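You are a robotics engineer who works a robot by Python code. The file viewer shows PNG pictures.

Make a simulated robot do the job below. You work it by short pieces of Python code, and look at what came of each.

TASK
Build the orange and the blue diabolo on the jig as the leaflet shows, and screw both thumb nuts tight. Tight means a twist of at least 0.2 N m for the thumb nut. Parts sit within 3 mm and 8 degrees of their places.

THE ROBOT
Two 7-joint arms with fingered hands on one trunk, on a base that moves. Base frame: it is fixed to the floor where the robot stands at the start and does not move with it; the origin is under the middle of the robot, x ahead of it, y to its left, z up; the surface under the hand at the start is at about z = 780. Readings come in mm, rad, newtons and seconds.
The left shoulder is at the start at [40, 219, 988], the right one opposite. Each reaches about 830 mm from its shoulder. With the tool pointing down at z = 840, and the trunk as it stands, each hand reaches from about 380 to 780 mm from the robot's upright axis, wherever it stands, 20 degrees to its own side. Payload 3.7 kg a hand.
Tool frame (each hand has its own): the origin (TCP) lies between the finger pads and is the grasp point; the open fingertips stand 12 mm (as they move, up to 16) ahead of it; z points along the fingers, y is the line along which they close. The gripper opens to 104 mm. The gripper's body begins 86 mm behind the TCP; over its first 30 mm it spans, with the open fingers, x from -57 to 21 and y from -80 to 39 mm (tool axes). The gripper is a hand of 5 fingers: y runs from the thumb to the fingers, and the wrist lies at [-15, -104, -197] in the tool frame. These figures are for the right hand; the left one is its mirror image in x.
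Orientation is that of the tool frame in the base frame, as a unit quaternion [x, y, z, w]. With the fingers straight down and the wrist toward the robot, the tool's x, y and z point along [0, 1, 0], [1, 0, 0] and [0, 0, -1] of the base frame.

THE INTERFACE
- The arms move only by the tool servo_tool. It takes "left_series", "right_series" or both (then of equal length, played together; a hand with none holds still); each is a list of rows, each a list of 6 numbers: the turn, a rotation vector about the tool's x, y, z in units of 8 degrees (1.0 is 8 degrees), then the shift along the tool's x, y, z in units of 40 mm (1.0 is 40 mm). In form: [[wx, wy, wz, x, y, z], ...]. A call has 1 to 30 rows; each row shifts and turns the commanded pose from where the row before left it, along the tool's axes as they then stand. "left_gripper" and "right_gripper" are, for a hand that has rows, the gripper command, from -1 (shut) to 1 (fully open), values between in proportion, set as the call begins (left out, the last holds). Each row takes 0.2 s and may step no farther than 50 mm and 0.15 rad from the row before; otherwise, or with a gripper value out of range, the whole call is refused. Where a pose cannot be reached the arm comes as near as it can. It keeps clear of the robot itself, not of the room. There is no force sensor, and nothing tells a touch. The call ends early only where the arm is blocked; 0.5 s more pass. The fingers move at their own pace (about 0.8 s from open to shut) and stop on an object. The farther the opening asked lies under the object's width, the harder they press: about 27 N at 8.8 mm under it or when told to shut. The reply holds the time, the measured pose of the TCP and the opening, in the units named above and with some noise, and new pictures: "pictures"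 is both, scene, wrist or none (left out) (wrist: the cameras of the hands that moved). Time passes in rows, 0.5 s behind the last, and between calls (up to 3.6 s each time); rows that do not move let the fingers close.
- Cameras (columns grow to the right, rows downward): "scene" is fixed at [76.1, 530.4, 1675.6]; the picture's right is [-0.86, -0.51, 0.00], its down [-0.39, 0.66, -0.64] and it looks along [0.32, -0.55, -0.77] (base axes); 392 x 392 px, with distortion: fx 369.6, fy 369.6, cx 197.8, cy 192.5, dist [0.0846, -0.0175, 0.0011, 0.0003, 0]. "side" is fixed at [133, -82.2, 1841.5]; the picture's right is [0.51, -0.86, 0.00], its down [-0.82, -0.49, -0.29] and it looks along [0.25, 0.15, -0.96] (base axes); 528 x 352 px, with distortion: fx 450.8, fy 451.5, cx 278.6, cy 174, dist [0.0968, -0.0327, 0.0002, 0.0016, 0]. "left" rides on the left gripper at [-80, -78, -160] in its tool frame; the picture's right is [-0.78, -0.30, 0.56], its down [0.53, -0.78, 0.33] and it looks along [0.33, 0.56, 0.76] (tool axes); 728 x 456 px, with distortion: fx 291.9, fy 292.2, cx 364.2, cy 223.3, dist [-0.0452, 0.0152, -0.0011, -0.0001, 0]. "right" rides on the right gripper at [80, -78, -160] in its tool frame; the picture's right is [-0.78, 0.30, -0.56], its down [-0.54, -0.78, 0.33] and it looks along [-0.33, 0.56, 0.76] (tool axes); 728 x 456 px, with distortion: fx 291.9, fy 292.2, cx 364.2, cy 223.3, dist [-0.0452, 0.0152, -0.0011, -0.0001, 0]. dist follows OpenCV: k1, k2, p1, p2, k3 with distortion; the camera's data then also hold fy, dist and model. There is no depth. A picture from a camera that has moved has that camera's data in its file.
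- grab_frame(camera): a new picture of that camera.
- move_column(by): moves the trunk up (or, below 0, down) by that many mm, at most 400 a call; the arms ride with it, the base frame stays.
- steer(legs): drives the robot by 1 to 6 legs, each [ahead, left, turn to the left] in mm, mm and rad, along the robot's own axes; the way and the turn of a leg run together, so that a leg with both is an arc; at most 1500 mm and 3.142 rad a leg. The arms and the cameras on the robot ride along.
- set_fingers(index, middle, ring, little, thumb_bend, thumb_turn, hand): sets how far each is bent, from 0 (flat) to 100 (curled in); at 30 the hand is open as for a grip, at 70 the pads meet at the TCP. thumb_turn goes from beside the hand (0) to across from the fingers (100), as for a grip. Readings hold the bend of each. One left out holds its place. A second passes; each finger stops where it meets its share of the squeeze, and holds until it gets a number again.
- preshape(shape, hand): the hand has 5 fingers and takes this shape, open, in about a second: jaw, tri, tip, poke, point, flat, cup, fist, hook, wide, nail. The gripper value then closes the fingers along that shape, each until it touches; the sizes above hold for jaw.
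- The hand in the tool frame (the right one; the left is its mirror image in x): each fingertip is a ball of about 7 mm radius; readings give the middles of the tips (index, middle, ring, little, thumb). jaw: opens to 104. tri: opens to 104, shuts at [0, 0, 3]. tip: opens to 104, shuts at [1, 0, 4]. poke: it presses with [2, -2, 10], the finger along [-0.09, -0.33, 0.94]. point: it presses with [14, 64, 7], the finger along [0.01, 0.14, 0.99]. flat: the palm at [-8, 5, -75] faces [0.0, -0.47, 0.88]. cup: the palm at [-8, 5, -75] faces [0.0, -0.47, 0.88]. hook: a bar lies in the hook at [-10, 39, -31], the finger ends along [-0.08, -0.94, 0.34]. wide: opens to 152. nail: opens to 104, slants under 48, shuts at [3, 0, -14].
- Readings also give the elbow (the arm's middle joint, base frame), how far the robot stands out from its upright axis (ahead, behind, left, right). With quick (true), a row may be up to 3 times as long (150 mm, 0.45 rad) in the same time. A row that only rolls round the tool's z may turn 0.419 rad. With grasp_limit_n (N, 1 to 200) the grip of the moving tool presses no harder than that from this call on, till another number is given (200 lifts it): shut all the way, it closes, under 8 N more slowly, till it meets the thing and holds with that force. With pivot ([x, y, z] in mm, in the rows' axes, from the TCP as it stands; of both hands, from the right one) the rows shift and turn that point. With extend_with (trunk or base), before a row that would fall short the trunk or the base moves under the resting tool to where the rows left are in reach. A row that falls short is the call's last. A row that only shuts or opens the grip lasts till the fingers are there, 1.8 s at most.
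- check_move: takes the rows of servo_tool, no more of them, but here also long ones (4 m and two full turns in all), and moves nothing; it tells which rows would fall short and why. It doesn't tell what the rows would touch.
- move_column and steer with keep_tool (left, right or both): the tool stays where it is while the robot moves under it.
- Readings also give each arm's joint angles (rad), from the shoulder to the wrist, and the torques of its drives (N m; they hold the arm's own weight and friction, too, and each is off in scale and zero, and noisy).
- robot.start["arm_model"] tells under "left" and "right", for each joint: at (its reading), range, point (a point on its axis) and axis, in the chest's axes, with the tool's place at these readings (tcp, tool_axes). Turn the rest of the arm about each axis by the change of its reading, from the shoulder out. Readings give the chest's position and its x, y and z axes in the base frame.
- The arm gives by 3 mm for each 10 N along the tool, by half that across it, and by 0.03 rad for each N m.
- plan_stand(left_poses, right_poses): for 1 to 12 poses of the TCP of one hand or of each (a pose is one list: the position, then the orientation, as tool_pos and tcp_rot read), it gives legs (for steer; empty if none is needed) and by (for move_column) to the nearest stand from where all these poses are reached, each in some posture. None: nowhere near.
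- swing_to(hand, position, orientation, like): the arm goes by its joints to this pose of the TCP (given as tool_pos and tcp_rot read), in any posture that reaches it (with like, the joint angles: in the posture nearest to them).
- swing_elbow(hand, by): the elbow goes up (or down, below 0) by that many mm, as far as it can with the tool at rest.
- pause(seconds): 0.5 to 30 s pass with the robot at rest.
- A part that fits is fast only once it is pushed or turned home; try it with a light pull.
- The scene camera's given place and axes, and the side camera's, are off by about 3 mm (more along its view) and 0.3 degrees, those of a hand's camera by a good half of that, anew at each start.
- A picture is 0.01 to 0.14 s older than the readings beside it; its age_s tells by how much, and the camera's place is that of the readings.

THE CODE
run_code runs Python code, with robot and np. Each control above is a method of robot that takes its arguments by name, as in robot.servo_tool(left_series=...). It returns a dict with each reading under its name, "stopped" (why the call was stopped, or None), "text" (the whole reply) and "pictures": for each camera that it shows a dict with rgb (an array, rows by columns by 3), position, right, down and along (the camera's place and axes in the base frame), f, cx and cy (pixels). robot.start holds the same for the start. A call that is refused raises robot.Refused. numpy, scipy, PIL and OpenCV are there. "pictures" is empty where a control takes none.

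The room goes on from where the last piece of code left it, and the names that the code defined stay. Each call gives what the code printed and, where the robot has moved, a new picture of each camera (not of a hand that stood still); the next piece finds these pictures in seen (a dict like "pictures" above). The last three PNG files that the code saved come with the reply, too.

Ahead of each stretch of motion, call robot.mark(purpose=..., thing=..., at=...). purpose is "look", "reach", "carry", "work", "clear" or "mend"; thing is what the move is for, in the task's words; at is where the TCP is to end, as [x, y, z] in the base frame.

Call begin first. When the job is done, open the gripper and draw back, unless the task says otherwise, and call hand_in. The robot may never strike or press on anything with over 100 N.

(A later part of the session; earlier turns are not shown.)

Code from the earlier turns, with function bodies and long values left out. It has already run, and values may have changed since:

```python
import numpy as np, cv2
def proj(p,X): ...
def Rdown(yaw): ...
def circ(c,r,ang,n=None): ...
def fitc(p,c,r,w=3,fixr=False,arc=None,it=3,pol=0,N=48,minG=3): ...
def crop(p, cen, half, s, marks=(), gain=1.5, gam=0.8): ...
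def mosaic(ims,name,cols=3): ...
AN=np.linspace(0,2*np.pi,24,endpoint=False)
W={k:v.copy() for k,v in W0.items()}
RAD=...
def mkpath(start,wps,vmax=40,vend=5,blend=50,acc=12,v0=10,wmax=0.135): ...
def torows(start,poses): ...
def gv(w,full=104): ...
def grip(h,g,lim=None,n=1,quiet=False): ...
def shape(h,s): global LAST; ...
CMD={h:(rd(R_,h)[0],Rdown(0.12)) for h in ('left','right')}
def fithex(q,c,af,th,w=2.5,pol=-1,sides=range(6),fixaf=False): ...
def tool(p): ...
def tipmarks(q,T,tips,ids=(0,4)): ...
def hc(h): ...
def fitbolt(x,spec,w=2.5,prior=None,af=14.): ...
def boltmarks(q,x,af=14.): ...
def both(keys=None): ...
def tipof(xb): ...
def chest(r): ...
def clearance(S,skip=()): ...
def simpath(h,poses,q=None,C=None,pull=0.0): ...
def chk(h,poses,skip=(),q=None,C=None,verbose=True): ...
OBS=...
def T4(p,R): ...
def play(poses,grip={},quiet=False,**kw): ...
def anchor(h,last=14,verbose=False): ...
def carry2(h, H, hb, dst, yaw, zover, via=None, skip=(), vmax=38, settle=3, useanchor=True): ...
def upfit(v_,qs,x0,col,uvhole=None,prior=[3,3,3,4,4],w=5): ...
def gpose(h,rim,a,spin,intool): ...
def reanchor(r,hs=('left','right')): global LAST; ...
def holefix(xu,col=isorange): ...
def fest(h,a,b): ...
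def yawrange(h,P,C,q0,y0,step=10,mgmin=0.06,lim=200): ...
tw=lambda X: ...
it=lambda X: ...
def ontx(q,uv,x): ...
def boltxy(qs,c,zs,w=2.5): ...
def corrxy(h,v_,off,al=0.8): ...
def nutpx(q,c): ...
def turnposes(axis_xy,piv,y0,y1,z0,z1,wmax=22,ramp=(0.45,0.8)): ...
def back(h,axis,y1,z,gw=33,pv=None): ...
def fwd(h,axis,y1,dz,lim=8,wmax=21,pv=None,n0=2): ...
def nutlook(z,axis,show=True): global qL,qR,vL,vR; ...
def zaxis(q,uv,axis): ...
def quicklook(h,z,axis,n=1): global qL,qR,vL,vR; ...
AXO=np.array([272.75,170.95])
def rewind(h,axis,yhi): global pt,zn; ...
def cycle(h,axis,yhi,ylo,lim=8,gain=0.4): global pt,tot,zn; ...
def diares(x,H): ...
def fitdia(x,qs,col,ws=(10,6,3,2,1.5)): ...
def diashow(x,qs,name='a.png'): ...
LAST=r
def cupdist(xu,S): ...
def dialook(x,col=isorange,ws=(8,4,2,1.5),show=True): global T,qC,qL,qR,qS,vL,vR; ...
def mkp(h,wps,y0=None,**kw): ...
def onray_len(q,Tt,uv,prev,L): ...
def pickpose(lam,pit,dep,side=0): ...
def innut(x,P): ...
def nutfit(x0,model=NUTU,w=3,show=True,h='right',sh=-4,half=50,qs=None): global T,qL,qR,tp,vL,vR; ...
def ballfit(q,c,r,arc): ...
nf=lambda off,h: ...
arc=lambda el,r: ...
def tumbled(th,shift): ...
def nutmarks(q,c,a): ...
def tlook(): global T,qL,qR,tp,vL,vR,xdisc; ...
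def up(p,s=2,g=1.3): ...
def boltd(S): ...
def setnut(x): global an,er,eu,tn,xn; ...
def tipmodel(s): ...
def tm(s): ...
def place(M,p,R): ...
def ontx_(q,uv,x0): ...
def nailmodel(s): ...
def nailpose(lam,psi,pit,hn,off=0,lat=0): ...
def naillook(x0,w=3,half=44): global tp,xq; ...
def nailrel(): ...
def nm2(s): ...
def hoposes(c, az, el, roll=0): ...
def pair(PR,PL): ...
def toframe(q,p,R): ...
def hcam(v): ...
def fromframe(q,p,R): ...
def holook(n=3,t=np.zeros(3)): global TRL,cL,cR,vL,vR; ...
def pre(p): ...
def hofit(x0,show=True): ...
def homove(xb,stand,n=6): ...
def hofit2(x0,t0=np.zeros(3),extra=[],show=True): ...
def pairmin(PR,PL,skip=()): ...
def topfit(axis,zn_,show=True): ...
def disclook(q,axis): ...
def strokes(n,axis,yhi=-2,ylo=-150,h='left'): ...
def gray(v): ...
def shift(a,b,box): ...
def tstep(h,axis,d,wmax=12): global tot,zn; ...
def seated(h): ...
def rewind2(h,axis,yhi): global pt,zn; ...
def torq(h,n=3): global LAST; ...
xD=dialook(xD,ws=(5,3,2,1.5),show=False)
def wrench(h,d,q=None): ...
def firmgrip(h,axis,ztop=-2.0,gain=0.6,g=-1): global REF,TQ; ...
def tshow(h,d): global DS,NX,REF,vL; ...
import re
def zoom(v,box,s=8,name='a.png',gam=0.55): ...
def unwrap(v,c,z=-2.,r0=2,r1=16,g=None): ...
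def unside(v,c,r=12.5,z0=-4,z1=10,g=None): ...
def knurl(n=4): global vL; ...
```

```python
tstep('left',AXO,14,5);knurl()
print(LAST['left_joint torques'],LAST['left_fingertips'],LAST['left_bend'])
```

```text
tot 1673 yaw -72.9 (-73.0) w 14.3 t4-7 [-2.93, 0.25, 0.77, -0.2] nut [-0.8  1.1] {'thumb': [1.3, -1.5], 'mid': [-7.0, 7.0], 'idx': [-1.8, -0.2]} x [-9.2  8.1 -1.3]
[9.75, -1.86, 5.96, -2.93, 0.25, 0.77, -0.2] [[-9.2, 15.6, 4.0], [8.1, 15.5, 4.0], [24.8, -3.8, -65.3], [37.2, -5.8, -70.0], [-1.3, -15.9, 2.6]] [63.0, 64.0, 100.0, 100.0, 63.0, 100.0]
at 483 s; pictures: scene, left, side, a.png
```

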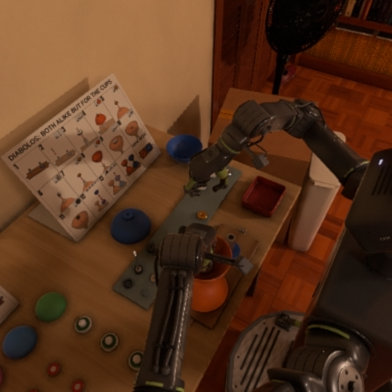

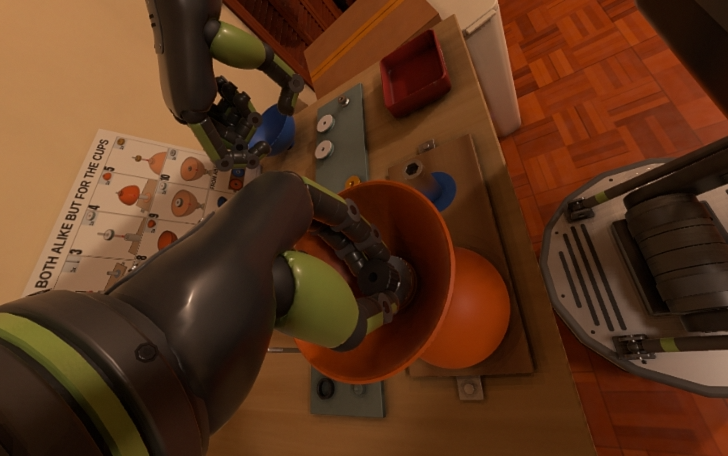

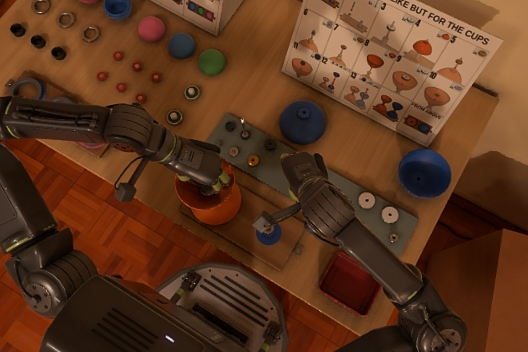

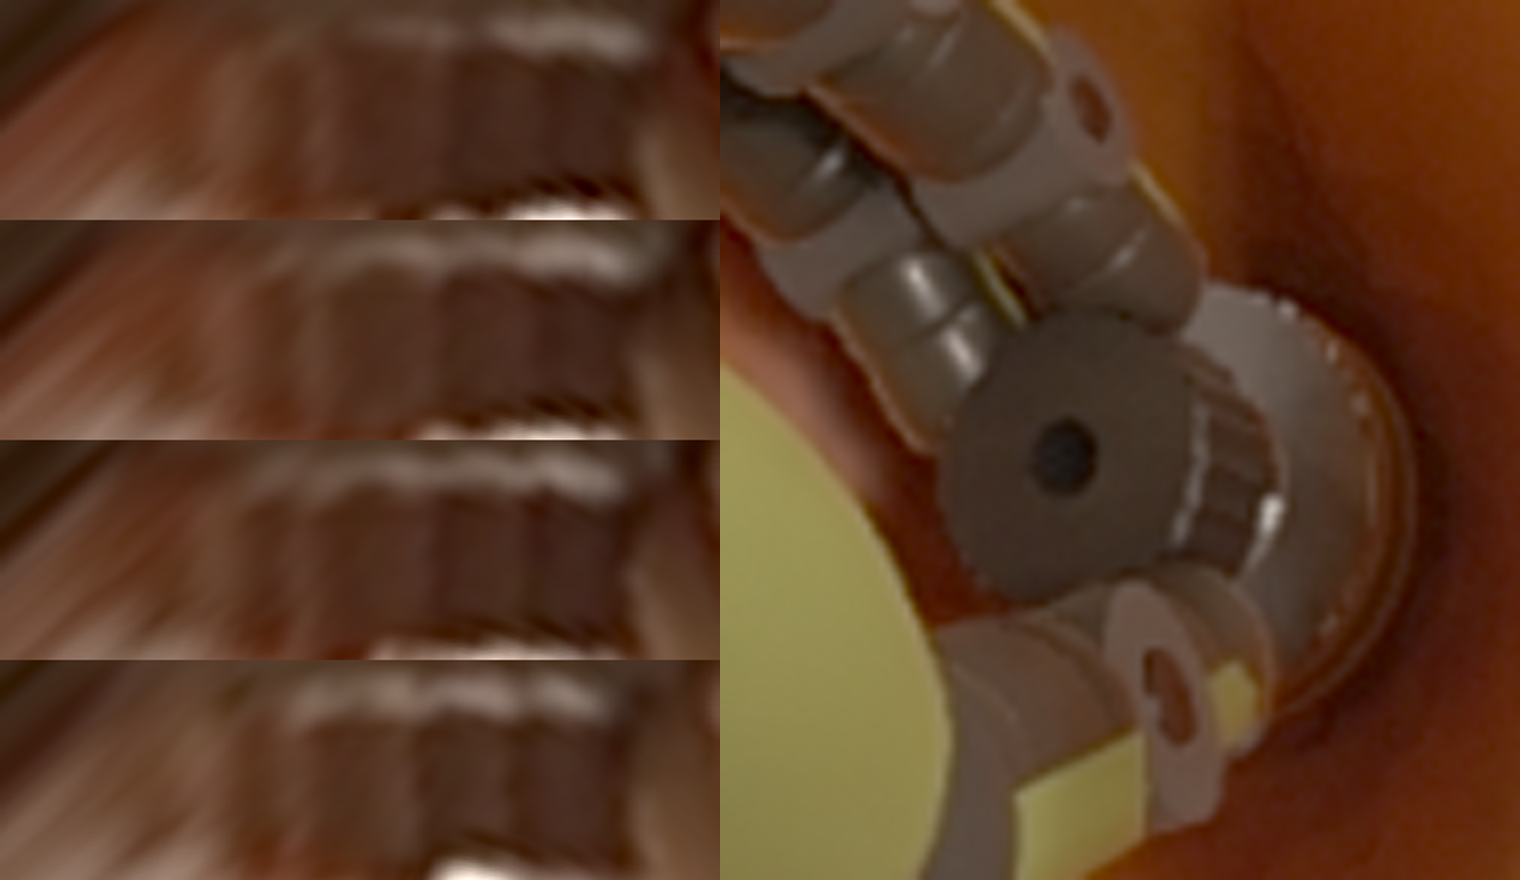

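```python
o=np.r_[[LAST['left_joint torques']],torq('left',1)]
robot.mark(purpose='clear',thing='thumb nut',at=[272,171,950])
r=grip('left',gv(33),n=3,quiet=True)
o2=np.r_[[LAST['left_joint torques']],torq('left',1)]
print(o,o2)
wrench('left',o.mean(0)-o2.mean(0))
print(xD)
```

```text
t7 [-0.15] mean [10.18 -1.69  5.72 -2.85  0.09  0.77 -0.15] w 13.9 [[-8.8, 15.9, 3.7], [9.6, 13.6, 4.7], [-1.3, -15.9, 2.6]] [63.0, 64.0, 100.0, 100.0, 63.0, 100.0]
t7 [0.1] mean [ 9.26 -2.16  5.   -2.58  0.09  0.87  0.1 ] w 33.9 [[-9.1, 24.1, 3.8], [8.5, 23.3, 4.3], [0.5, -25.6, 2.9]] [57.0, 57.0, 95.0, 96.0, 57.0, 100.0]
[[ 9.75 -1.86  5.96 -2.93  0.25  0.77 -0.2 ]
 [10.18 -1.69  5.72 -2.85  0.09  0.77 -0.15]] [[ 8.92 -1.9   4.8  -2.32  0.03  0.94  0.09]
 [ 9.26 -2.16  5.   -2.58  0.09  0.87  0.1 ]]
wrench on nut (tool axes) F [ 0.1 -1.7 -3.9] M [ 0.16 -0.    0.35] sd Mz 0.038 res [-0.2   0.06 -0.02 -0.14  0.03 -0.02 -0.  ]
[271.48 171.9  878.06  -1.55   2.12]
at 487 s; pictures: scene, left, side
```

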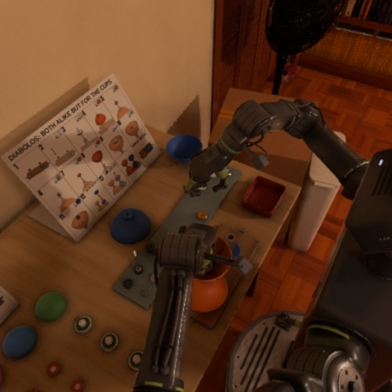

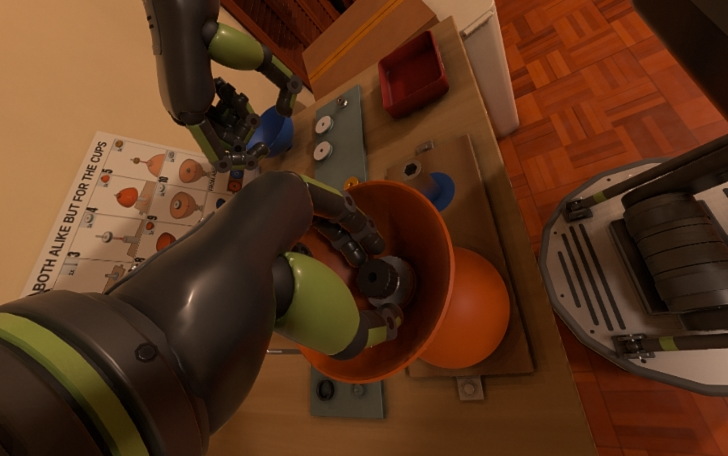

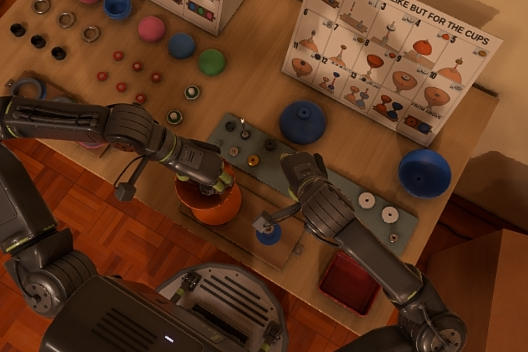

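```python
xD=dialook(xD)
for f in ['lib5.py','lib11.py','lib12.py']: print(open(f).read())
print(OBS); print(W); print(RAD)
```

```text
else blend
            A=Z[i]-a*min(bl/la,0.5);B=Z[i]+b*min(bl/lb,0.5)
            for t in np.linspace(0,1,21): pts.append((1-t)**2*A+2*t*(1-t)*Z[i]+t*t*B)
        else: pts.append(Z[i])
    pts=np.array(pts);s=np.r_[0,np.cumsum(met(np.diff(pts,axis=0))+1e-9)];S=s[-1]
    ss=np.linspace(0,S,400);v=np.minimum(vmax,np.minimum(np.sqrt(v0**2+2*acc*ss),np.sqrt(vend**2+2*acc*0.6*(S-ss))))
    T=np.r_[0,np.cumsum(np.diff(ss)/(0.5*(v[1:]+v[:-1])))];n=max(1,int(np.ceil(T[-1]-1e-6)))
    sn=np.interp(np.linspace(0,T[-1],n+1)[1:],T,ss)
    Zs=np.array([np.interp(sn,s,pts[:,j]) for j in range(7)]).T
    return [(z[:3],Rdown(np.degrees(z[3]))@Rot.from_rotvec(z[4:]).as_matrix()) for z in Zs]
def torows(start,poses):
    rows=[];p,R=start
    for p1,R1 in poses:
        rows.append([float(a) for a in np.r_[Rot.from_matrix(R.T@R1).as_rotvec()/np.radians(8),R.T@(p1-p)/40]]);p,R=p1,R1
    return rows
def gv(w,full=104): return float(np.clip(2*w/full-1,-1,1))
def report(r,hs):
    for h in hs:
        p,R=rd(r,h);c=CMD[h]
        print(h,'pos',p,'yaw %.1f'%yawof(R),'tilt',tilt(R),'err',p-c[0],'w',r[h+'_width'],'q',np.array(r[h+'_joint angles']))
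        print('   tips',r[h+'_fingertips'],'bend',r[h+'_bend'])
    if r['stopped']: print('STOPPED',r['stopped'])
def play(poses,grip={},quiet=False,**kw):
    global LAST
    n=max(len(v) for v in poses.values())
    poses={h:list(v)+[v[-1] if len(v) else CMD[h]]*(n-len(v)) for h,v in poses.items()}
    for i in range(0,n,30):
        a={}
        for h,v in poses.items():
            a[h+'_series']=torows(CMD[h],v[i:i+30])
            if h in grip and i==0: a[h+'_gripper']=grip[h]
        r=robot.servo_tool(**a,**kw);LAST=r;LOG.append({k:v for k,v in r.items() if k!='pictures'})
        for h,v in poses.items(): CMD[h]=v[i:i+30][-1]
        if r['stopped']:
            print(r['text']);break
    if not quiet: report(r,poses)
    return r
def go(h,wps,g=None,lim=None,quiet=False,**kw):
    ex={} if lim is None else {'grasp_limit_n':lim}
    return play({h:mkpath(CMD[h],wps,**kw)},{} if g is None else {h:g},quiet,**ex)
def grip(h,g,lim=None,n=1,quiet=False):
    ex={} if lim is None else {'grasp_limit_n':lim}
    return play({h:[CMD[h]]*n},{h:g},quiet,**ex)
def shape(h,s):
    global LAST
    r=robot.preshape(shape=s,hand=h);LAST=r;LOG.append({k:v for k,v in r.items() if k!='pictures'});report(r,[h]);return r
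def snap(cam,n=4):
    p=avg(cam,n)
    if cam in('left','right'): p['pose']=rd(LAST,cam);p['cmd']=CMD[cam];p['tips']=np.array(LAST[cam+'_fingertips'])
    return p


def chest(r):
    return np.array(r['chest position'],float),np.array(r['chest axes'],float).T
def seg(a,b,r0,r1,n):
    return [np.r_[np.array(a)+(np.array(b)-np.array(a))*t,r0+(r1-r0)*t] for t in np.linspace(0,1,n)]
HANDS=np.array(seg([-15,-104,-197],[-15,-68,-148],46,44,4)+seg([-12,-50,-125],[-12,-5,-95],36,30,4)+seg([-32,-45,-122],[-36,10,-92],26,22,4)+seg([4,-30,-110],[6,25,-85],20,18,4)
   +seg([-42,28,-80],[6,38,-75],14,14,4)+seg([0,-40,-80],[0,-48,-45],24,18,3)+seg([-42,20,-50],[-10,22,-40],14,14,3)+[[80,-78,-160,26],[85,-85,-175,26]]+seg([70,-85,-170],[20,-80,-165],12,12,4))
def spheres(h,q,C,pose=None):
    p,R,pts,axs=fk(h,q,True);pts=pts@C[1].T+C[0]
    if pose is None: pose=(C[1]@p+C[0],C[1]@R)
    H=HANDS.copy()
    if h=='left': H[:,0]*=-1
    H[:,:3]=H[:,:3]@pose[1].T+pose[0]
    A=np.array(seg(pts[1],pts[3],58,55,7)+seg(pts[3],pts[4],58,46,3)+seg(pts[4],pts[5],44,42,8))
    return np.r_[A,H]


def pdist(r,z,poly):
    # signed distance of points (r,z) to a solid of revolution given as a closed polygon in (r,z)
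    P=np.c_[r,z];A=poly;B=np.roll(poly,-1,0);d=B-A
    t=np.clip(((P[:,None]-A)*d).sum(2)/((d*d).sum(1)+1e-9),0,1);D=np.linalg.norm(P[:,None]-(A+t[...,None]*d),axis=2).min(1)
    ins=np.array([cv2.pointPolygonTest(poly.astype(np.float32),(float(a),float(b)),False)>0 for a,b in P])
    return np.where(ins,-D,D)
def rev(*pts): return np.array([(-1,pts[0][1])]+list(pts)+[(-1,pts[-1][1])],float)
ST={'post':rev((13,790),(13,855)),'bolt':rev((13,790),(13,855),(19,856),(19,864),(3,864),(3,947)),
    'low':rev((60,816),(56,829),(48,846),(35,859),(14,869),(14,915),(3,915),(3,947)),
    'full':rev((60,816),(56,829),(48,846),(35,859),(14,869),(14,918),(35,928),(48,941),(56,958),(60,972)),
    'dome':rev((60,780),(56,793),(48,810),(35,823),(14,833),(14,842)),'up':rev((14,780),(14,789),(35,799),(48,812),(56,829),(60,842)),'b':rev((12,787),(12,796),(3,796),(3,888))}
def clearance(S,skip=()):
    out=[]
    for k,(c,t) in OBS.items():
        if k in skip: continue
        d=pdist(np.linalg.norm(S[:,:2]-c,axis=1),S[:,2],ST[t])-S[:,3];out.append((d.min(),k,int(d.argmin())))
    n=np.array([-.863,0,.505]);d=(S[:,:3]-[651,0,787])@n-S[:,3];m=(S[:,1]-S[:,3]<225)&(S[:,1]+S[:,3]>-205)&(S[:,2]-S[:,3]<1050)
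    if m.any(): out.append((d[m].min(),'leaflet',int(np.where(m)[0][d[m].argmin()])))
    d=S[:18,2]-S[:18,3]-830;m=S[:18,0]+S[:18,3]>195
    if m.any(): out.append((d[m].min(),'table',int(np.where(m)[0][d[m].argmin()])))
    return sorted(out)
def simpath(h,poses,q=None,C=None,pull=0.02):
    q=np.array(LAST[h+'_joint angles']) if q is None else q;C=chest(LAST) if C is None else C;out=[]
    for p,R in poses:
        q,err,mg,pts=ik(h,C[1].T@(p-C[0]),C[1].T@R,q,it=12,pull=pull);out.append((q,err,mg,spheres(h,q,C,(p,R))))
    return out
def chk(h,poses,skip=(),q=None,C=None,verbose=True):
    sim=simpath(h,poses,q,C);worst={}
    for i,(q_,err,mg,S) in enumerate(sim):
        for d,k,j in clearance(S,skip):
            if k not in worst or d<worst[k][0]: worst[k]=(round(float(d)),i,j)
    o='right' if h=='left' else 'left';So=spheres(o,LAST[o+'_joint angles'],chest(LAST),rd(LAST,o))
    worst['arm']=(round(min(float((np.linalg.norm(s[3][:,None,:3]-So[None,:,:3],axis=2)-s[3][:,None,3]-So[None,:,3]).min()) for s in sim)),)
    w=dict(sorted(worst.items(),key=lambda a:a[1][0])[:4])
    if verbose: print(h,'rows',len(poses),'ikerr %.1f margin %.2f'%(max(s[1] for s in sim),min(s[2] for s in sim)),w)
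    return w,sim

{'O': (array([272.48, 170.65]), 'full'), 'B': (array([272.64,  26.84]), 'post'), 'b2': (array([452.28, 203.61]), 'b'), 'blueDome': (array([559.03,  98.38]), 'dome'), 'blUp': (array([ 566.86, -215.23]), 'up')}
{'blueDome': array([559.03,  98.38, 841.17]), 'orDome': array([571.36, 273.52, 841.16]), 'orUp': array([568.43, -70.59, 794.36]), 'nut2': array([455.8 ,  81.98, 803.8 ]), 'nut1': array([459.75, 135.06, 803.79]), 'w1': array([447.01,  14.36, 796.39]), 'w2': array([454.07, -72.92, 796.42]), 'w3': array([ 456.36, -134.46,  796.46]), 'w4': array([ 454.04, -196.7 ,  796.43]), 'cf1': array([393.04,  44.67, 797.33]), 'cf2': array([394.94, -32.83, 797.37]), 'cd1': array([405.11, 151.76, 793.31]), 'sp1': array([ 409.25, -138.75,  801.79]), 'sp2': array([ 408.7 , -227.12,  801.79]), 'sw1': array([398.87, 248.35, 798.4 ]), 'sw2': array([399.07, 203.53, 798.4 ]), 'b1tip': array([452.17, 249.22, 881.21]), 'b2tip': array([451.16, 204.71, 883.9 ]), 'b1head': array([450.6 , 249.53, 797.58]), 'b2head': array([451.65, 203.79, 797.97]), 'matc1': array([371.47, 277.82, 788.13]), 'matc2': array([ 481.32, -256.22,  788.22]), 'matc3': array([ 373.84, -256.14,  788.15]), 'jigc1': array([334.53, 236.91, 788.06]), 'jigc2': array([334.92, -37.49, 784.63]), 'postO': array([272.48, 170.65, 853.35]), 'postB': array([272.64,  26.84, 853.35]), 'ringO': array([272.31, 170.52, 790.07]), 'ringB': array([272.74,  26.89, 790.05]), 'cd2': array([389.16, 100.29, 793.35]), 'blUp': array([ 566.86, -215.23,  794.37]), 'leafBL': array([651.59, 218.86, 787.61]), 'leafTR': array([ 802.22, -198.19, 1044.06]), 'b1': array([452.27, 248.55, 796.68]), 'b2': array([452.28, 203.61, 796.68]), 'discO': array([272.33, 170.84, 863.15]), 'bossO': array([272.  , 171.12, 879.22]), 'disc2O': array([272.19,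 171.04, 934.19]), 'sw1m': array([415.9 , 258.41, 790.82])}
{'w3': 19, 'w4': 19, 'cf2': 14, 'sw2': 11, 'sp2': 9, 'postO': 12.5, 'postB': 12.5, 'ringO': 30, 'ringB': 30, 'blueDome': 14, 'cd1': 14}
at 487 s; pictures: a.png
```

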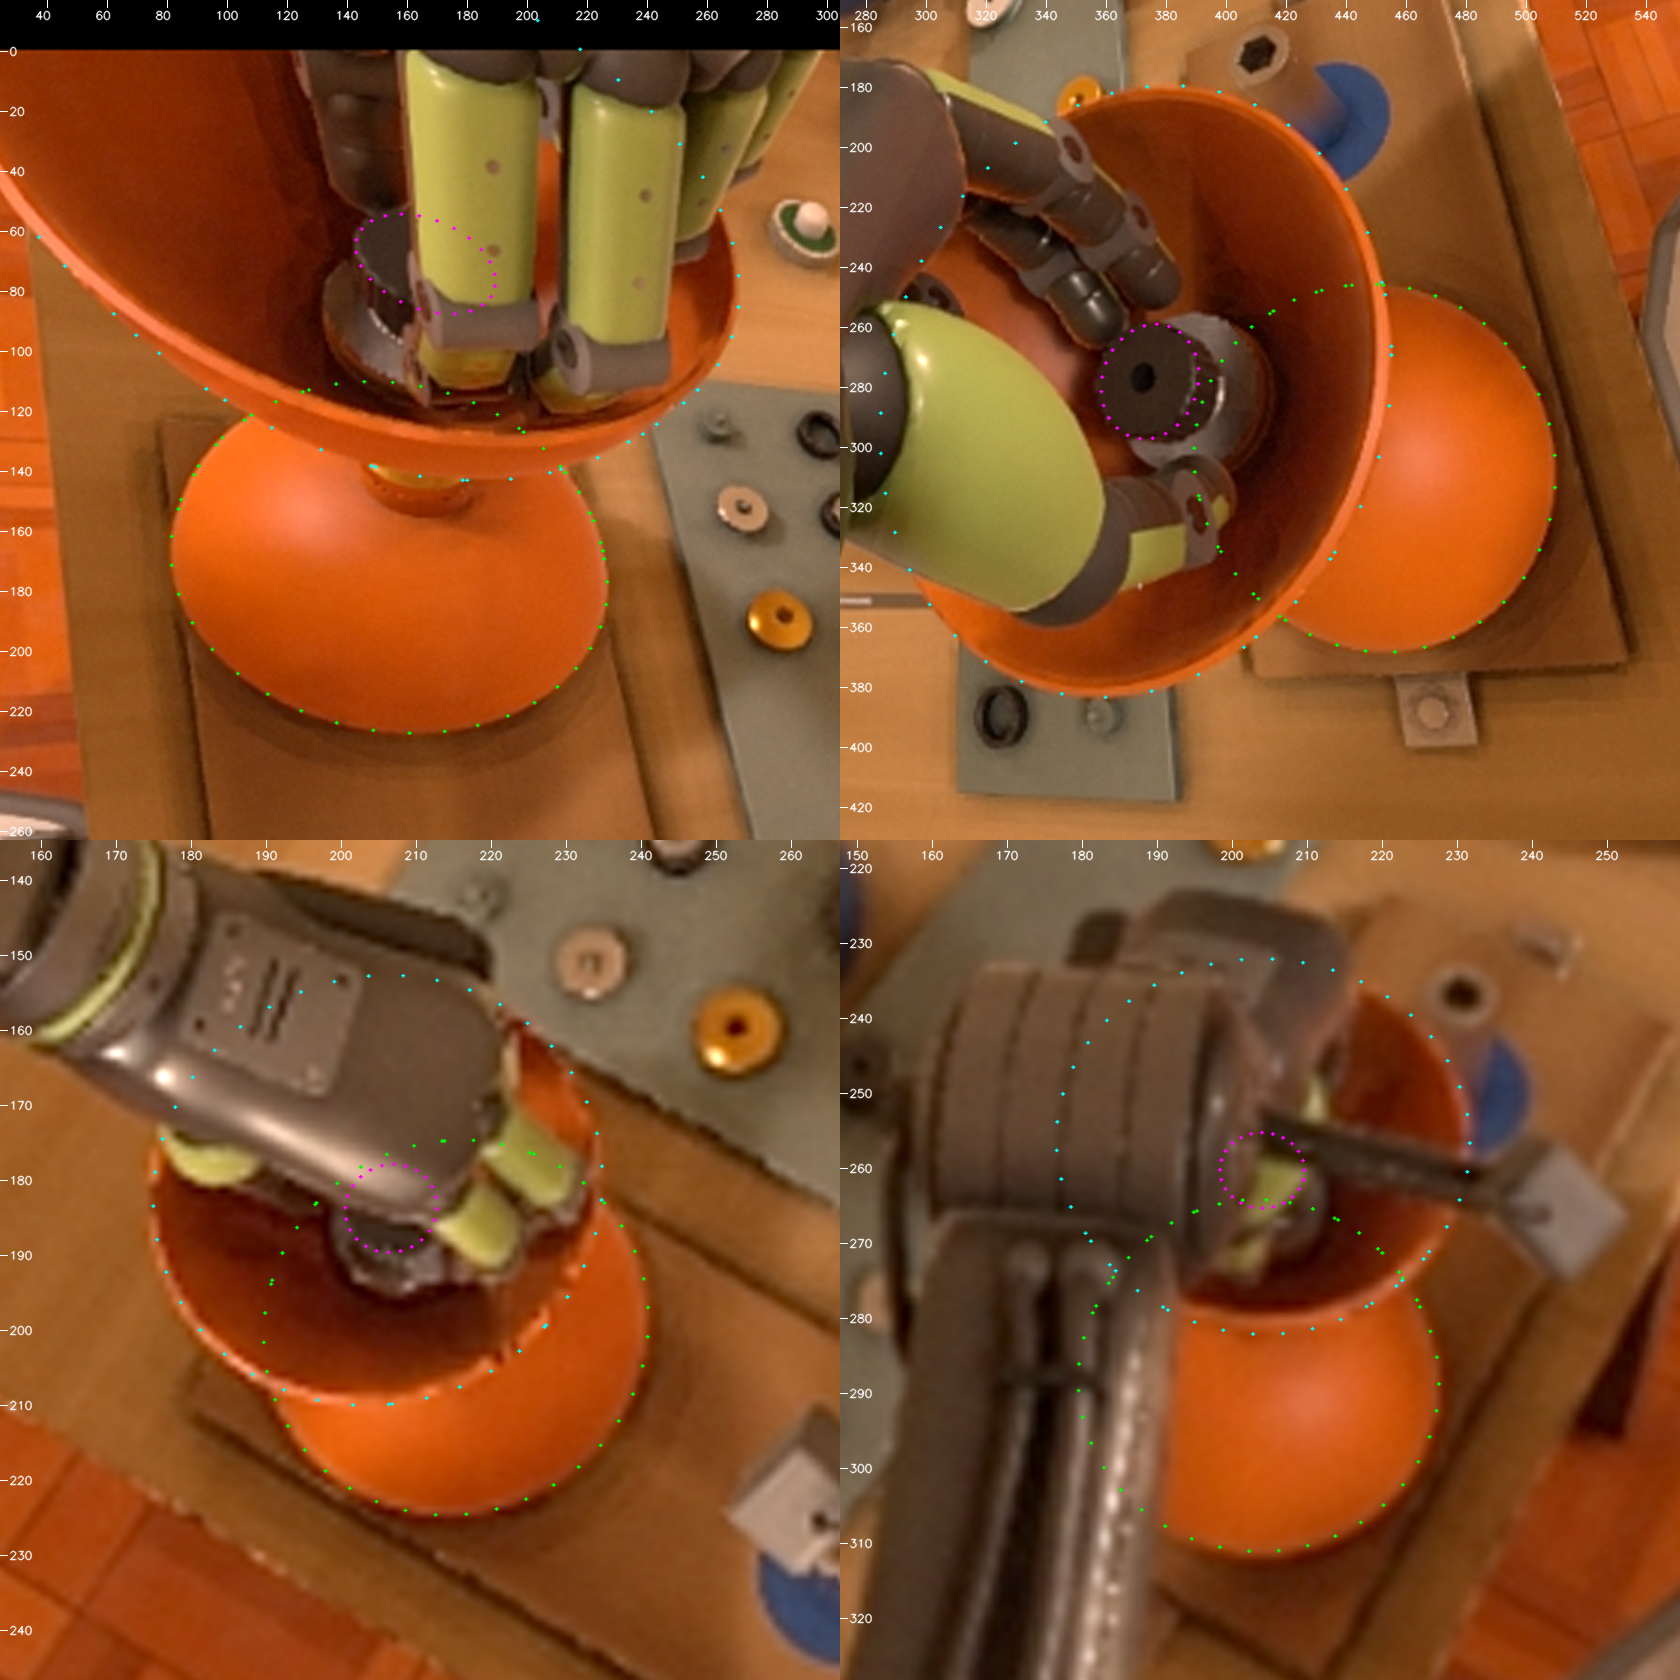

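```python
import linecache
ks=sorted([k for k in linecache.cache if re.fullmatch(r'code\d+',k)],key=lambda k:int(k[4:]))
SRC={int(k[4:]):''.join(linecache.cache[k][2]) for k in ks}
for i,s in SRC.items():
    m=re.findall(r"robot\.mark\(purpose='(\w+)',\s*thing='([^']*)'",s)
    mv=len(re.findall(r'\b(play|go|grip|shape|descend|pick_down|close_lift|release_and_reach|steer|move_column|swing_elbow)\(',s))
    if (m or mv) and i<150: print(i,len(s),mv,m)
```

```text
10 140 1 [('reach', 'stand for the jig and the parts')]
14 4135 8 [('reach', 'axle bolt for the orange diabolo')]
17 1514 1 []
20 1315 1 []
21 522 1 [('carry', 'axle bolt to the orange post')]
22 356 2 [('reach', 'white disc for the orange diabolo')]
24 574 1 []
25 297 2 []
26 399 1 [('carry', 'white disc toward the orange post')]
27 519 1 []
29 1088 1 [('carry', 'axle bolt into the orange post')]
30 422 1 []
31 414 1 []
33 805 2 [('clear', 'axle bolt in the orange post'), ('reach', 'orange cup, dome up')]
34 351 1 []
35 471 1 []
36 481 1 [('carry', 'orange cup toward the orange post')]
37 1052 1 [('carry', 'white disc onto the orange bolt')]
39 550 1 []
40 286 1 []
41 806 2 [('clear', 'white disc on the orange bolt')]
45 725 1 [('carry', 'orange cup onto the orange bolt')]
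46 501 1 []
48 144 1 []
49 353 1 []
52 1157 3 [('clear', 'orange cup on the bolt'), ('reach', 'domed brass cone for the orange diabolo')]
53 452 1 []
54 536 2 [('carry', 'domed brass cone onto the orange bolt')]
55 1767 1 []
56 243 3 []
58 644 3 [('clear', 'domed brass cone on the bolt'), ('reach', 'spacer for the orange diabolo')]
59 576 3 []
61 557 2 [('carry', 'spacer onto the orange bolt')]
62 833 1 []
64 573 2 []
65 750 2 []
66 1432 4 []
67 900 5 []
68 1910 1 []
69 159 1 []
70 685 2 []
71 629 1 []
72 468 1 []
73 1100 1 [('carry', 'open orange cup onto the orange bolt')]
76 701 1 [('mend', 'open orange cup: right it and set it down for a new grip')]
78 496 0 [('mend', 'open orange cup: new grip along its tilted axis')]
79 1092 3 []
80 671 2 []
81 368 1 []
82 329 1 []
83 454 1 []
84 1007 1 [('carry', 'open orange cup onto the orange bolt')]
86 142 1 []
87 256 1 []
90 939 2 [('clear', 'open orange cup on the bolt'), ('reach', 'second white disc for the orange diabolo')]
100 515 1 [('reach', 'white disc')]
102 641 1 []
103 561 1 [('carry', 'white disc')]
107 281 1 []
109 199 1 []
112 671 3 [('clear', 'white disc'), ('reach', 'steel washer')]
114 614 1 []
115 588 1 []
118 369 1 [('mend', 'steel washer')]
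119 678 1 []
121 464 1 []
122 613 2 []
123 461 1 []
126 735 1 [('carry', 'steel washer')]
127 818 1 []
128 362 1 []
129 425 1 [('clear', 'steel washer')]
131 738 2 [('reach', 'thumb nut')]
132 696 1 []
133 537 1 []
135 537 1 []
137 301 1 []
138 350 1 []
139 962 1 [('work', 'thumb nut')]
140 1214 2 []
142 1629 1 []
143 1013 1 []
147 753 1 [('mend', 'orange diabolo')]
148 211 1 []
149 929 2 [('mend', 'thumb nut')]
at 487 s; pictures: none, as the robot has not moved
```

```python
C0=chest(LAST);print(C0,LAST['left_joint angles'],LAST['right_joint angles'],LAST['left_elbow'],LAST['right_elbow'])
def scan(h,P,yaws,C,skip=(),q0=None,st=None):
    out=[]
    for y in yaws:
        s0=st or (CMD[h][0]+[0,0,80],CMD[h][1])
        ps=mkpath(s0,[(P+[0,0,max(60,1030-P[2])],y),(P,y)],vmax=60);sim=simpath(h,ps,q0,C);q_,err,mg,S=sim[-1]
        c=clearance(S,skip)[0];out.append('%d: mg%.2f%s %s%d'%(y,mg,' ERR%.0f'%err if err>2 else '',c[1][:4],round(c[0])))
    return ' | '.join(out)
PB=W['postB'][:2]
for dy in (0,-70,-140):
    C=(C0[0]+[0,dy,0],C0[1]);print('==== dy',dy)
    OBS['B']=(PB,'bolt')
    for nm,h,P,ys,sk in [('b2','left',np.r_[W['b2'][:2],858],(-30,-50,-73,-90),('b2',)),('boltB','left',np.r_[PB,914],(10,-13,-30,-50,-73),('B',)),
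        ('w3','right',np.r_[W['w3'][:2],782],(0,15,30,45),()),('discB','right',np.r_[PB,905],(10,30,50,70),('B',)),
        ('dome','left',np.r_[W['blueDome'][:2],842],(-20,-40,-60,-80),('blueDome','b2')),('domeR','right',np.r_[W['blueDome'][:2],842],(10,25,40,55),('blueDome','b2')),
        ('cd1','left',np.r_[W['cd1'][:2],781],(-75,-90,-105,-120),('b2','blueDome')),('cd1R','right',np.r_[W['cd1'][:2],781],(10,30,50,70),('b2','blueDome')),
        ('sp2','right',np.r_[W['sp2'][:2],782],(-15,0,15,30,45),()),('cf2','right',np.r_[W['cf2'][:2],782],(0,15,30,45,60),()),
        ('blUp','right',np.r_[W['blUp'][:2],828],(-15,0,15,30,45),('blUp',)),('w4','right',np.r_[W['w4'][:2],798],(-15,0,15,30,45),('blUp',)),
        ('sw2','left',np.r_[W['sw2'][:2],789],(-60,-75,-90,-105),('b2','blueDome')),('nut1','left',np.r_[W['nut1'][:2],802],(-60,-75,-90,-105),('b2','blueDome')),
        ('screw','left',np.r_[PB,952],(30,15,0,-60,-90,-120,-150,-165),('B',))]:
        if nm=='cd1': OBS['B']=(PB,'low')
        if nm=='w4': OBS['B']=(PB,'full')
        print(nm,h[0],scan(h,P,ys,C,sk))
OBS['B']=(PB,'post')
```

```text
(array([-63.7,  64.2, 991. ]), array([[ 1.,  0.,  0.],
       [-0.,  1.,  0.],
       [-0., -0.,  1.]])) [2.236, 0.995, -1.747, 2.173, 2.154, -1.044, -0.113] [1.616, 0.593, -1.007, 1.957, -1.637, 1.546, -2.62] [131.0, 534.6, 1105.0] [246.0, -319.2, 1015.4]
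==== dy 0
b2 l -30: mg0.53 O19 | -50: mg0.65 O21 | -73: mg0.74 O45 | -90: mg0.62 O73
boltB l 10: mg0.34 O27 | -13: mg0.33 O38 | -30: mg0.30 O41 | -50: mg0.33 O33 | -73: mg0.42 O22
w3 r 0: mg0.57 blUp23 | 15: mg0.59 blUp19 | 30: mg0.21 blUp18 | 45: mg0.00 ERR35 blUp21
discB r 10: mg0.16 O59 | 30: mg0.15 O50 | 50: mg0.20 O39 | 70: mg0.18 O33
dome l -20: mg0.47 O76 | -40: mg0.62 leaf82 | -60: mg0.72 leaf78 | -80: mg0.00 ERR263 O-32
domeR r 10: mg0.51 leaf93 | 25: mg0.43 leaf87 | 40: mg0.06 leaf82 | 55: mg0.00 ERR73 leaf79
cd1 l -75: mg0.70 O-29 | -90: mg0.76 O0 | -105: mg0.67 O29 | -120: mg0.63 O54
cd1R r 10: mg0.52 O-43 | 30: mg0.61 O-45 | 50: mg0.44 O-45 | 70: mg0.00 ERR12 O-7
sp2 r -15: mg0.40 blUp49 | 0: mg0.42 blUp48 | 15: mg0.41 blUp51 | 30: mg0.00 blUp47 | 45: mg0.00 ERR81 blUp41
cf2 r 0: mg0.40 B17 | 15: mg0.40 B-8 | 30: mg0.43 B2 | 45: mg0.25 B27 | 60: mg0.00 ERR23 B53
blUp r -15: mg0.68 tabl92 | 0: mg0.46 tabl81 | 15: mg0.09 tabl75 | 30: mg0.00 ERR61 leaf79 | 45: mg0.00 ERR147 tabl72
w4 r -15: mg0.56 tabl82 | 0: mg0.58 tabl71 | 15: mg0.41 tabl75 | 30: mg0.02 tabl67 | 45: mg0.00 ERR74 tabl50
sw2 l -60: mg0.60 O-18 | -75: mg0.72 O11 | -90: mg0.72 O39 | -105: mg0.64 O51
nut1 l -60: mg0.65 O-15 | -75: mg0.77 O1 | -90: mg0.69 O28 | -105: mg0.62 O58
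screw l 30: mg0.29 O32 | 15: mg0.30 O33 | 0: mg0.32 O37 | -60: mg0.42 O32 | -90: mg0.58 O24 | -120: mg0.49 O32 | -150: mg0.41 O52 | -165: mg0.24 O63
==== dy -70
b2 l -30: mg0.60 O19 | -50: mg0.69 O21 | -73: mg0.69 O45 | -90: mg0.59 O73
boltB l 10: mg0.24 O27 | -13: mg0.17 O38 | -30: mg0.16 O41 | -50: mg0.21 O33 | -73: mg0.32 O22
w3 r 0: mg0.60 blUp23 | 15: mg0.62 blUp19 | 30: mg0.40 blUp18 | 45: mg0.00 blUp21
discB r 10: mg0.29 O59 | 30: mg0.29 O50 | 50: mg0.31 O39 | 70: mg0.31 O33
dome l -20: mg0.52 O68 | -40: mg0.65 O73 | -60: mg0.76 O58 | -80: mg0.62 O22
domeR r 10: mg0.28 leaf93 | 25: mg0.34 leaf87 | 40: mg0.07 leaf82 | 55: mg0.00 ERR76 leaf79
cd1 l -75: mg0.73 O-29 | -90: mg0.70 O0 | -105: mg0.63 O29 | -120: mg0.59 O54
cd1R r 10: mg0.29 O-43 | 30: mg0.40 O-45 | 50: mg0.46 O-45 | 70: mg0.00 ERR5 O-7
sp2 r -15: mg0.38 blUp49 | 0: mg0.38 blUp48 | 15: mg0.42 blUp51 | 30: mg0.24 blUp47 | 45: mg0.00 ERR30 blUp41
cf2 r 0: mg0.46 B17 | 15: mg0.49 B-8 | 30: mg0.50 B2 | 45: mg0.41 B27 | 60: mg0.02 tabl24
blUp r -15: mg0.63 leaf96 | 0: mg0.62 leaf84 | 15: mg0.27 tabl77 | 30: mg0.00 ERR20 leaf79 | 45: mg0.00 ERR106 leaf73
w4 r -15: mg0.50 B84 | 0: mg0.56 tabl76 | 15: mg0.59 tabl63 | 30: mg0.23 tabl51 | 45: mg0.00 ERR28 tabl71
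sw2 l -60: mg0.64 O-18 | -75: mg0.74 O11 | -90: mg0.66 O39 | -105: mg0.60 O51
nut1 l -60: mg0.69 O-15 | -75: mg0.75 O1 | -90: mg0.64 O28 | -105: mg0.59 O58
screw l 30: mg0.35 O32 | 15: mg0.33 O33 | 0: mg0.27 O37 | -60: mg0.32 O32 | -90: mg0.49 O24 | -120: mg0.43 O32 | -150: mg0.36 O52 | -165: mg0.22 O58
==== dy -140
b2 l -30: mg0.65 O19 | -50: mg0.73 O21 | -73: mg0.64 O45 | -90: mg0.56 O73
boltB l 10: mg0.10 O27 | -13: mg0.06 O38 | -30: mg0.08 O41 | -50: mg0.15 O33 | -73: mg0.28 O22
w3 r 0: mg0.57 blUp23 | 15: mg0.65 blUp19 | 30: mg0.55 blUp18 | 45: mg0.17 blUp21
discB r 10: mg0.31 O59 | 30: mg0.43 O50 | 50: mg0.47 O39 | 70: mg0.39 O33
dome l -20: mg0.57 O54 | -40: mg0.69 O54 | -60: mg0.72 O30 | -80: mg0.00 ERR564 tabl-104
domeR r 10: mg0.00 ERR35 leaf93 | 25: mg0.00 ERR718 leaf87 | 40: mg0.00 ERR122 leaf82 | 55: mg0.00 ERR118 leaf79
cd1 l -75: mg0.74 O-29 | -90: mg0.64 O0 | -105: mg0.59 O29 | -120: mg0.50 O51
cd1R r 10: mg0.06 O-43 | 30: mg0.17 O-45 | 50: mg0.23 O-45 | 70: mg0.00 ERR10 O-7
sp2 r -15: mg0.42 blUp49 | 0: mg0.40 blUp48 | 15: mg0.41 blUp51 | 30: mg0.46 tabl46 | 45: mg0.06 tabl35
cf2 r 0: mg0.47 B17 | 15: mg0.59 B-8 | 30: mg0.63 B2 | 45: mg0.54 B27 | 60: mg0.15 tabl34
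blUp r -15: mg0.60 leaf96 | 0: mg0.72 leaf84 | 15: mg0.42 tabl84 | 30: mg0.05 leaf79 | 45: mg0.00 ERR72 leaf73
w4 r -15: mg0.45 B84 | 0: mg0.58 B83 | 15: mg0.61 tabl69 | 30: mg0.42 tabl54 | 45: mg0.03 tabl42
sw2 l -60: mg0.68 O-18 | -75: mg0.70 O11 | -90: mg0.61 O39 | -105: mg0.58 O51
nut1 l -60: mg0.72 O-15 | -75: mg0.69 O1 | -90: mg0.60 O28 | -105: mg0.56 O49
screw l 30: mg0.25 O32 | 15: mg0.19 O33 | 0: mg0.15 O37 | -60: mg0.27 O32 | -90: mg0.46 O24 | -120: mg0.39 O32 | -150: mg0.31 O52 | -165: mg0.17 O54
at 487 s; pictures: none, as the robot has not moved
```

```python
OBS['O']=(xD[:2].copy(),'full')
CMD['left']=anchor('left');CMD['right']=anchor('right')
p0,Rl=CMD['left'];Pb=np.r_[W['b2'][:2],912]-Rdown(-80)@[0,-1,0]
pl=mkpath((p0,Rl),[(p0+[0,0,72],Rl,22),(np.r_[Pb[:2]-[25,5],1022],-80,55),(Pb,-80)],vmax=36,vend=3)
Pw=np.r_[W['w3'][:2],822]-Rdown(20)@[2.4,0,0]
pr=mkpath(CMD['right'],[(Pw+[-12,15,80],22,50),(Pw,20)],vmax=28,vend=3)
n=max(len(pl),len(pr));pr=pr+[pr[-1]]*(n-len(pr));pl=pl+[pl[-1]]*(n-len(pl))
print([p[0].round().tolist() for p in pl])
pairmin(pr,pl,skip=('O',));chk('left',pl[5:]);print(robot.check_move(left_series=torows(CMD['left'],pl),right_series=torows(CMD['right'],pr))['text'])
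```

```text
[[272.0, 172.0, 967.0], [272.0, 172.0, 994.0], [286.0, 174.0, 1022.0], [321.0, 180.0, 1023.0], [355.0, 186.0, 1023.0], [390.0, 191.0, 1021.0], [421.0, 197.0, 1005.0], [437.0, 200.0, 977.0], [444.0, 201.0, 951.0], [448.0, 202.0, 931.0], [451.0, 202.0, 918.0], [452.0, 203.0, 912.0]]
rows 12 arms 113 R 28 blUp L 54 b2 margins 0.38 0.37 ik 0.0 steps [0.07 0.03]
left rows 7 ikerr 0.0 margin 0.54 {'b2': (54, 6, 43), 'O': (93, 6, 44), 'arm': (93,), 'blueDome': (140, 6, 41)}
every row is in reach
left fingertips at the last pose, as now bent (base frame): [[447.0, 177.0, 908.0], [465.0, 181.0, 908.0], [476.0, 213.0, 968.0], [486.0, 216.0, 974.0], [448.0, 227.0, 909.0]]
right fingertips at the last pose, as now bent (base frame): [[477.0, -127.0, 835.0], [456.0, -146.0, 868.0], [459.0, -162.0, 876.0], [462.0, -173.0, 883.0], [435.0, -142.0, 836.0]]
at 487 s; pictures: scene, side
```

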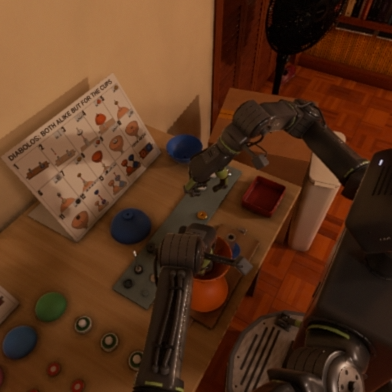

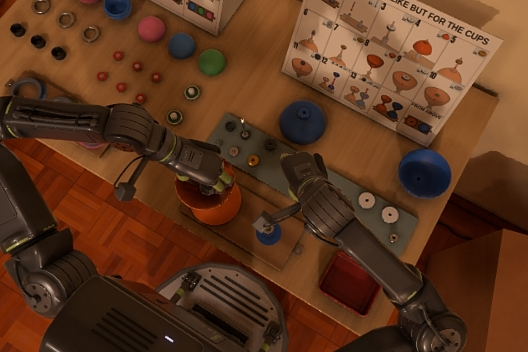

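```python
pl=mkpath((p0,Rl),[(p0+[0,0,72],Rl,22),(np.r_[Pb[:2]-[25,5],1022],-80,55),(Pb,-80)],vmax=36,vend=3,v0=4,acc=10)
pr=mkpath(CMD['right'],[(Pw+[-12,15,80],22,50),(Pw,20)],vmax=24,vend=3)
robot.mark(purpose='reach',thing='axle bolt and white disc for the blue diabolo',at=[452,204,858])
play({'left':pl,'right':pr},{'right':gv(50)})
shape('left','tip')
keys=[k for k in RAD if k not in('postO','ringO')]
vL,vR,qL,qR=both(keys);print(list(vL['obs']),list(vR['obs']))
TL=tool(vL);TR=tool(vR);f=fitc(qR,W['w3'],19,2.5);print('R',TR[0],f,TR[1].T@(f[0]-TR[0]))
fh=fithex(qL,W['b2'],14.4,0);print('L',TL[0],fh,W['b2'])
xb0=np.r_[W['b2'][:2],796,0,0,0]
xb,r_,m=fitbolt(xb0,[(qL,[(10,88)],[])],prior=(xb0,[.3,.3,.1,3,3,9]));print(xb,r_,m,tipof(xb))
mosaic([crop(qL,proj(qL,xb[:3]+[0,0,45])[0],60,7,boltmarks(qL,xb),2),crop(qR,(355,275),60,7,tipmarks(qR,TR,vR['tips'])+[proj(qR,circ(W['w3'],19,AN))],1.8)],'a.png')
```

```text
left pos [451.7 200.9 912. ] yaw -80.4 tilt [-0.01  0.11] err [-0.76 -1.73  0.  ] w 33.9 q [ 1.93  0.73 -1.74  1.44  2.26 -1.19 -0.77]
   tips [[-9.1, 24.1, 3.8], [8.5, 23.3, 4.3], [25.3, -7.3, -56.3], [35.5, -9.0, -61.8], [0.5, -25.6, 2.9]] bend [57.0, 57.0, 95.0, 96.0, 57.0, 100.0]
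right pos [ 455.9 -135.1  820.6] yaw 20.0 tilt [-0.35  0.1 ] err [-1.28  1.62 -1.4 ] w 49.7 q [ 1.3   0.92 -1.12  1.9  -2.    1.29 -2.57]
   tips [[1.5, 31.7, -13.8], [-8.7, -3.8, -47.0], [-25.0, -7.9, -55.3], [-36.0, -8.1, -62.3], [1.6, -32.8, -13.5]] bend [58.0, 93.0, 95.0, 96.0, 38.0, 100.0]
left pos [451.8 201.  912.2] yaw -80.4 tilt [-0.12  0.1 ] err [-0.66 -1.63  0.2 ] w 90.5 q [ 1.93  0.73 -1.74  1.44  2.26 -1.19 -0.77]
   tips [[-1.5, 58.4, 2.1], [9.1, -3.8, -44.2], [25.3, -7.3, -56.3], [35.5, -9.0, -61.8], [-0.5, -59.1, 0.6]] bend [32.0, 91.0, 95.0, 96.0, 35.0, 98.0]
['w3', 'w4', 'sw2', 'cd1', 'nut1'] ['sp2']
R [ 455.78 -133.94  821.17] (array([ 457.23, -133.91,  796.46]), np.float64(19.074431568485675), np.float64(0.1876852278312405), 48) [-0.58  1.45 24.71]
L [451.41 201.19 911.38] (array([452.01, 203.12, 796.68]), np.float64(14.358011655793767), np.float64(-0.4368570700588237), np.float64(0.0873915827542065), np.int64(27)) [452.28 203.61 796.68]
[452.14 202.97 796.     1.7   -0.91   0.  ] 2.864233100038364 0.17420237032738778 [454.89 201.49 888.45]
at 494 s; pictures: scene, right, left, side, a.png
```

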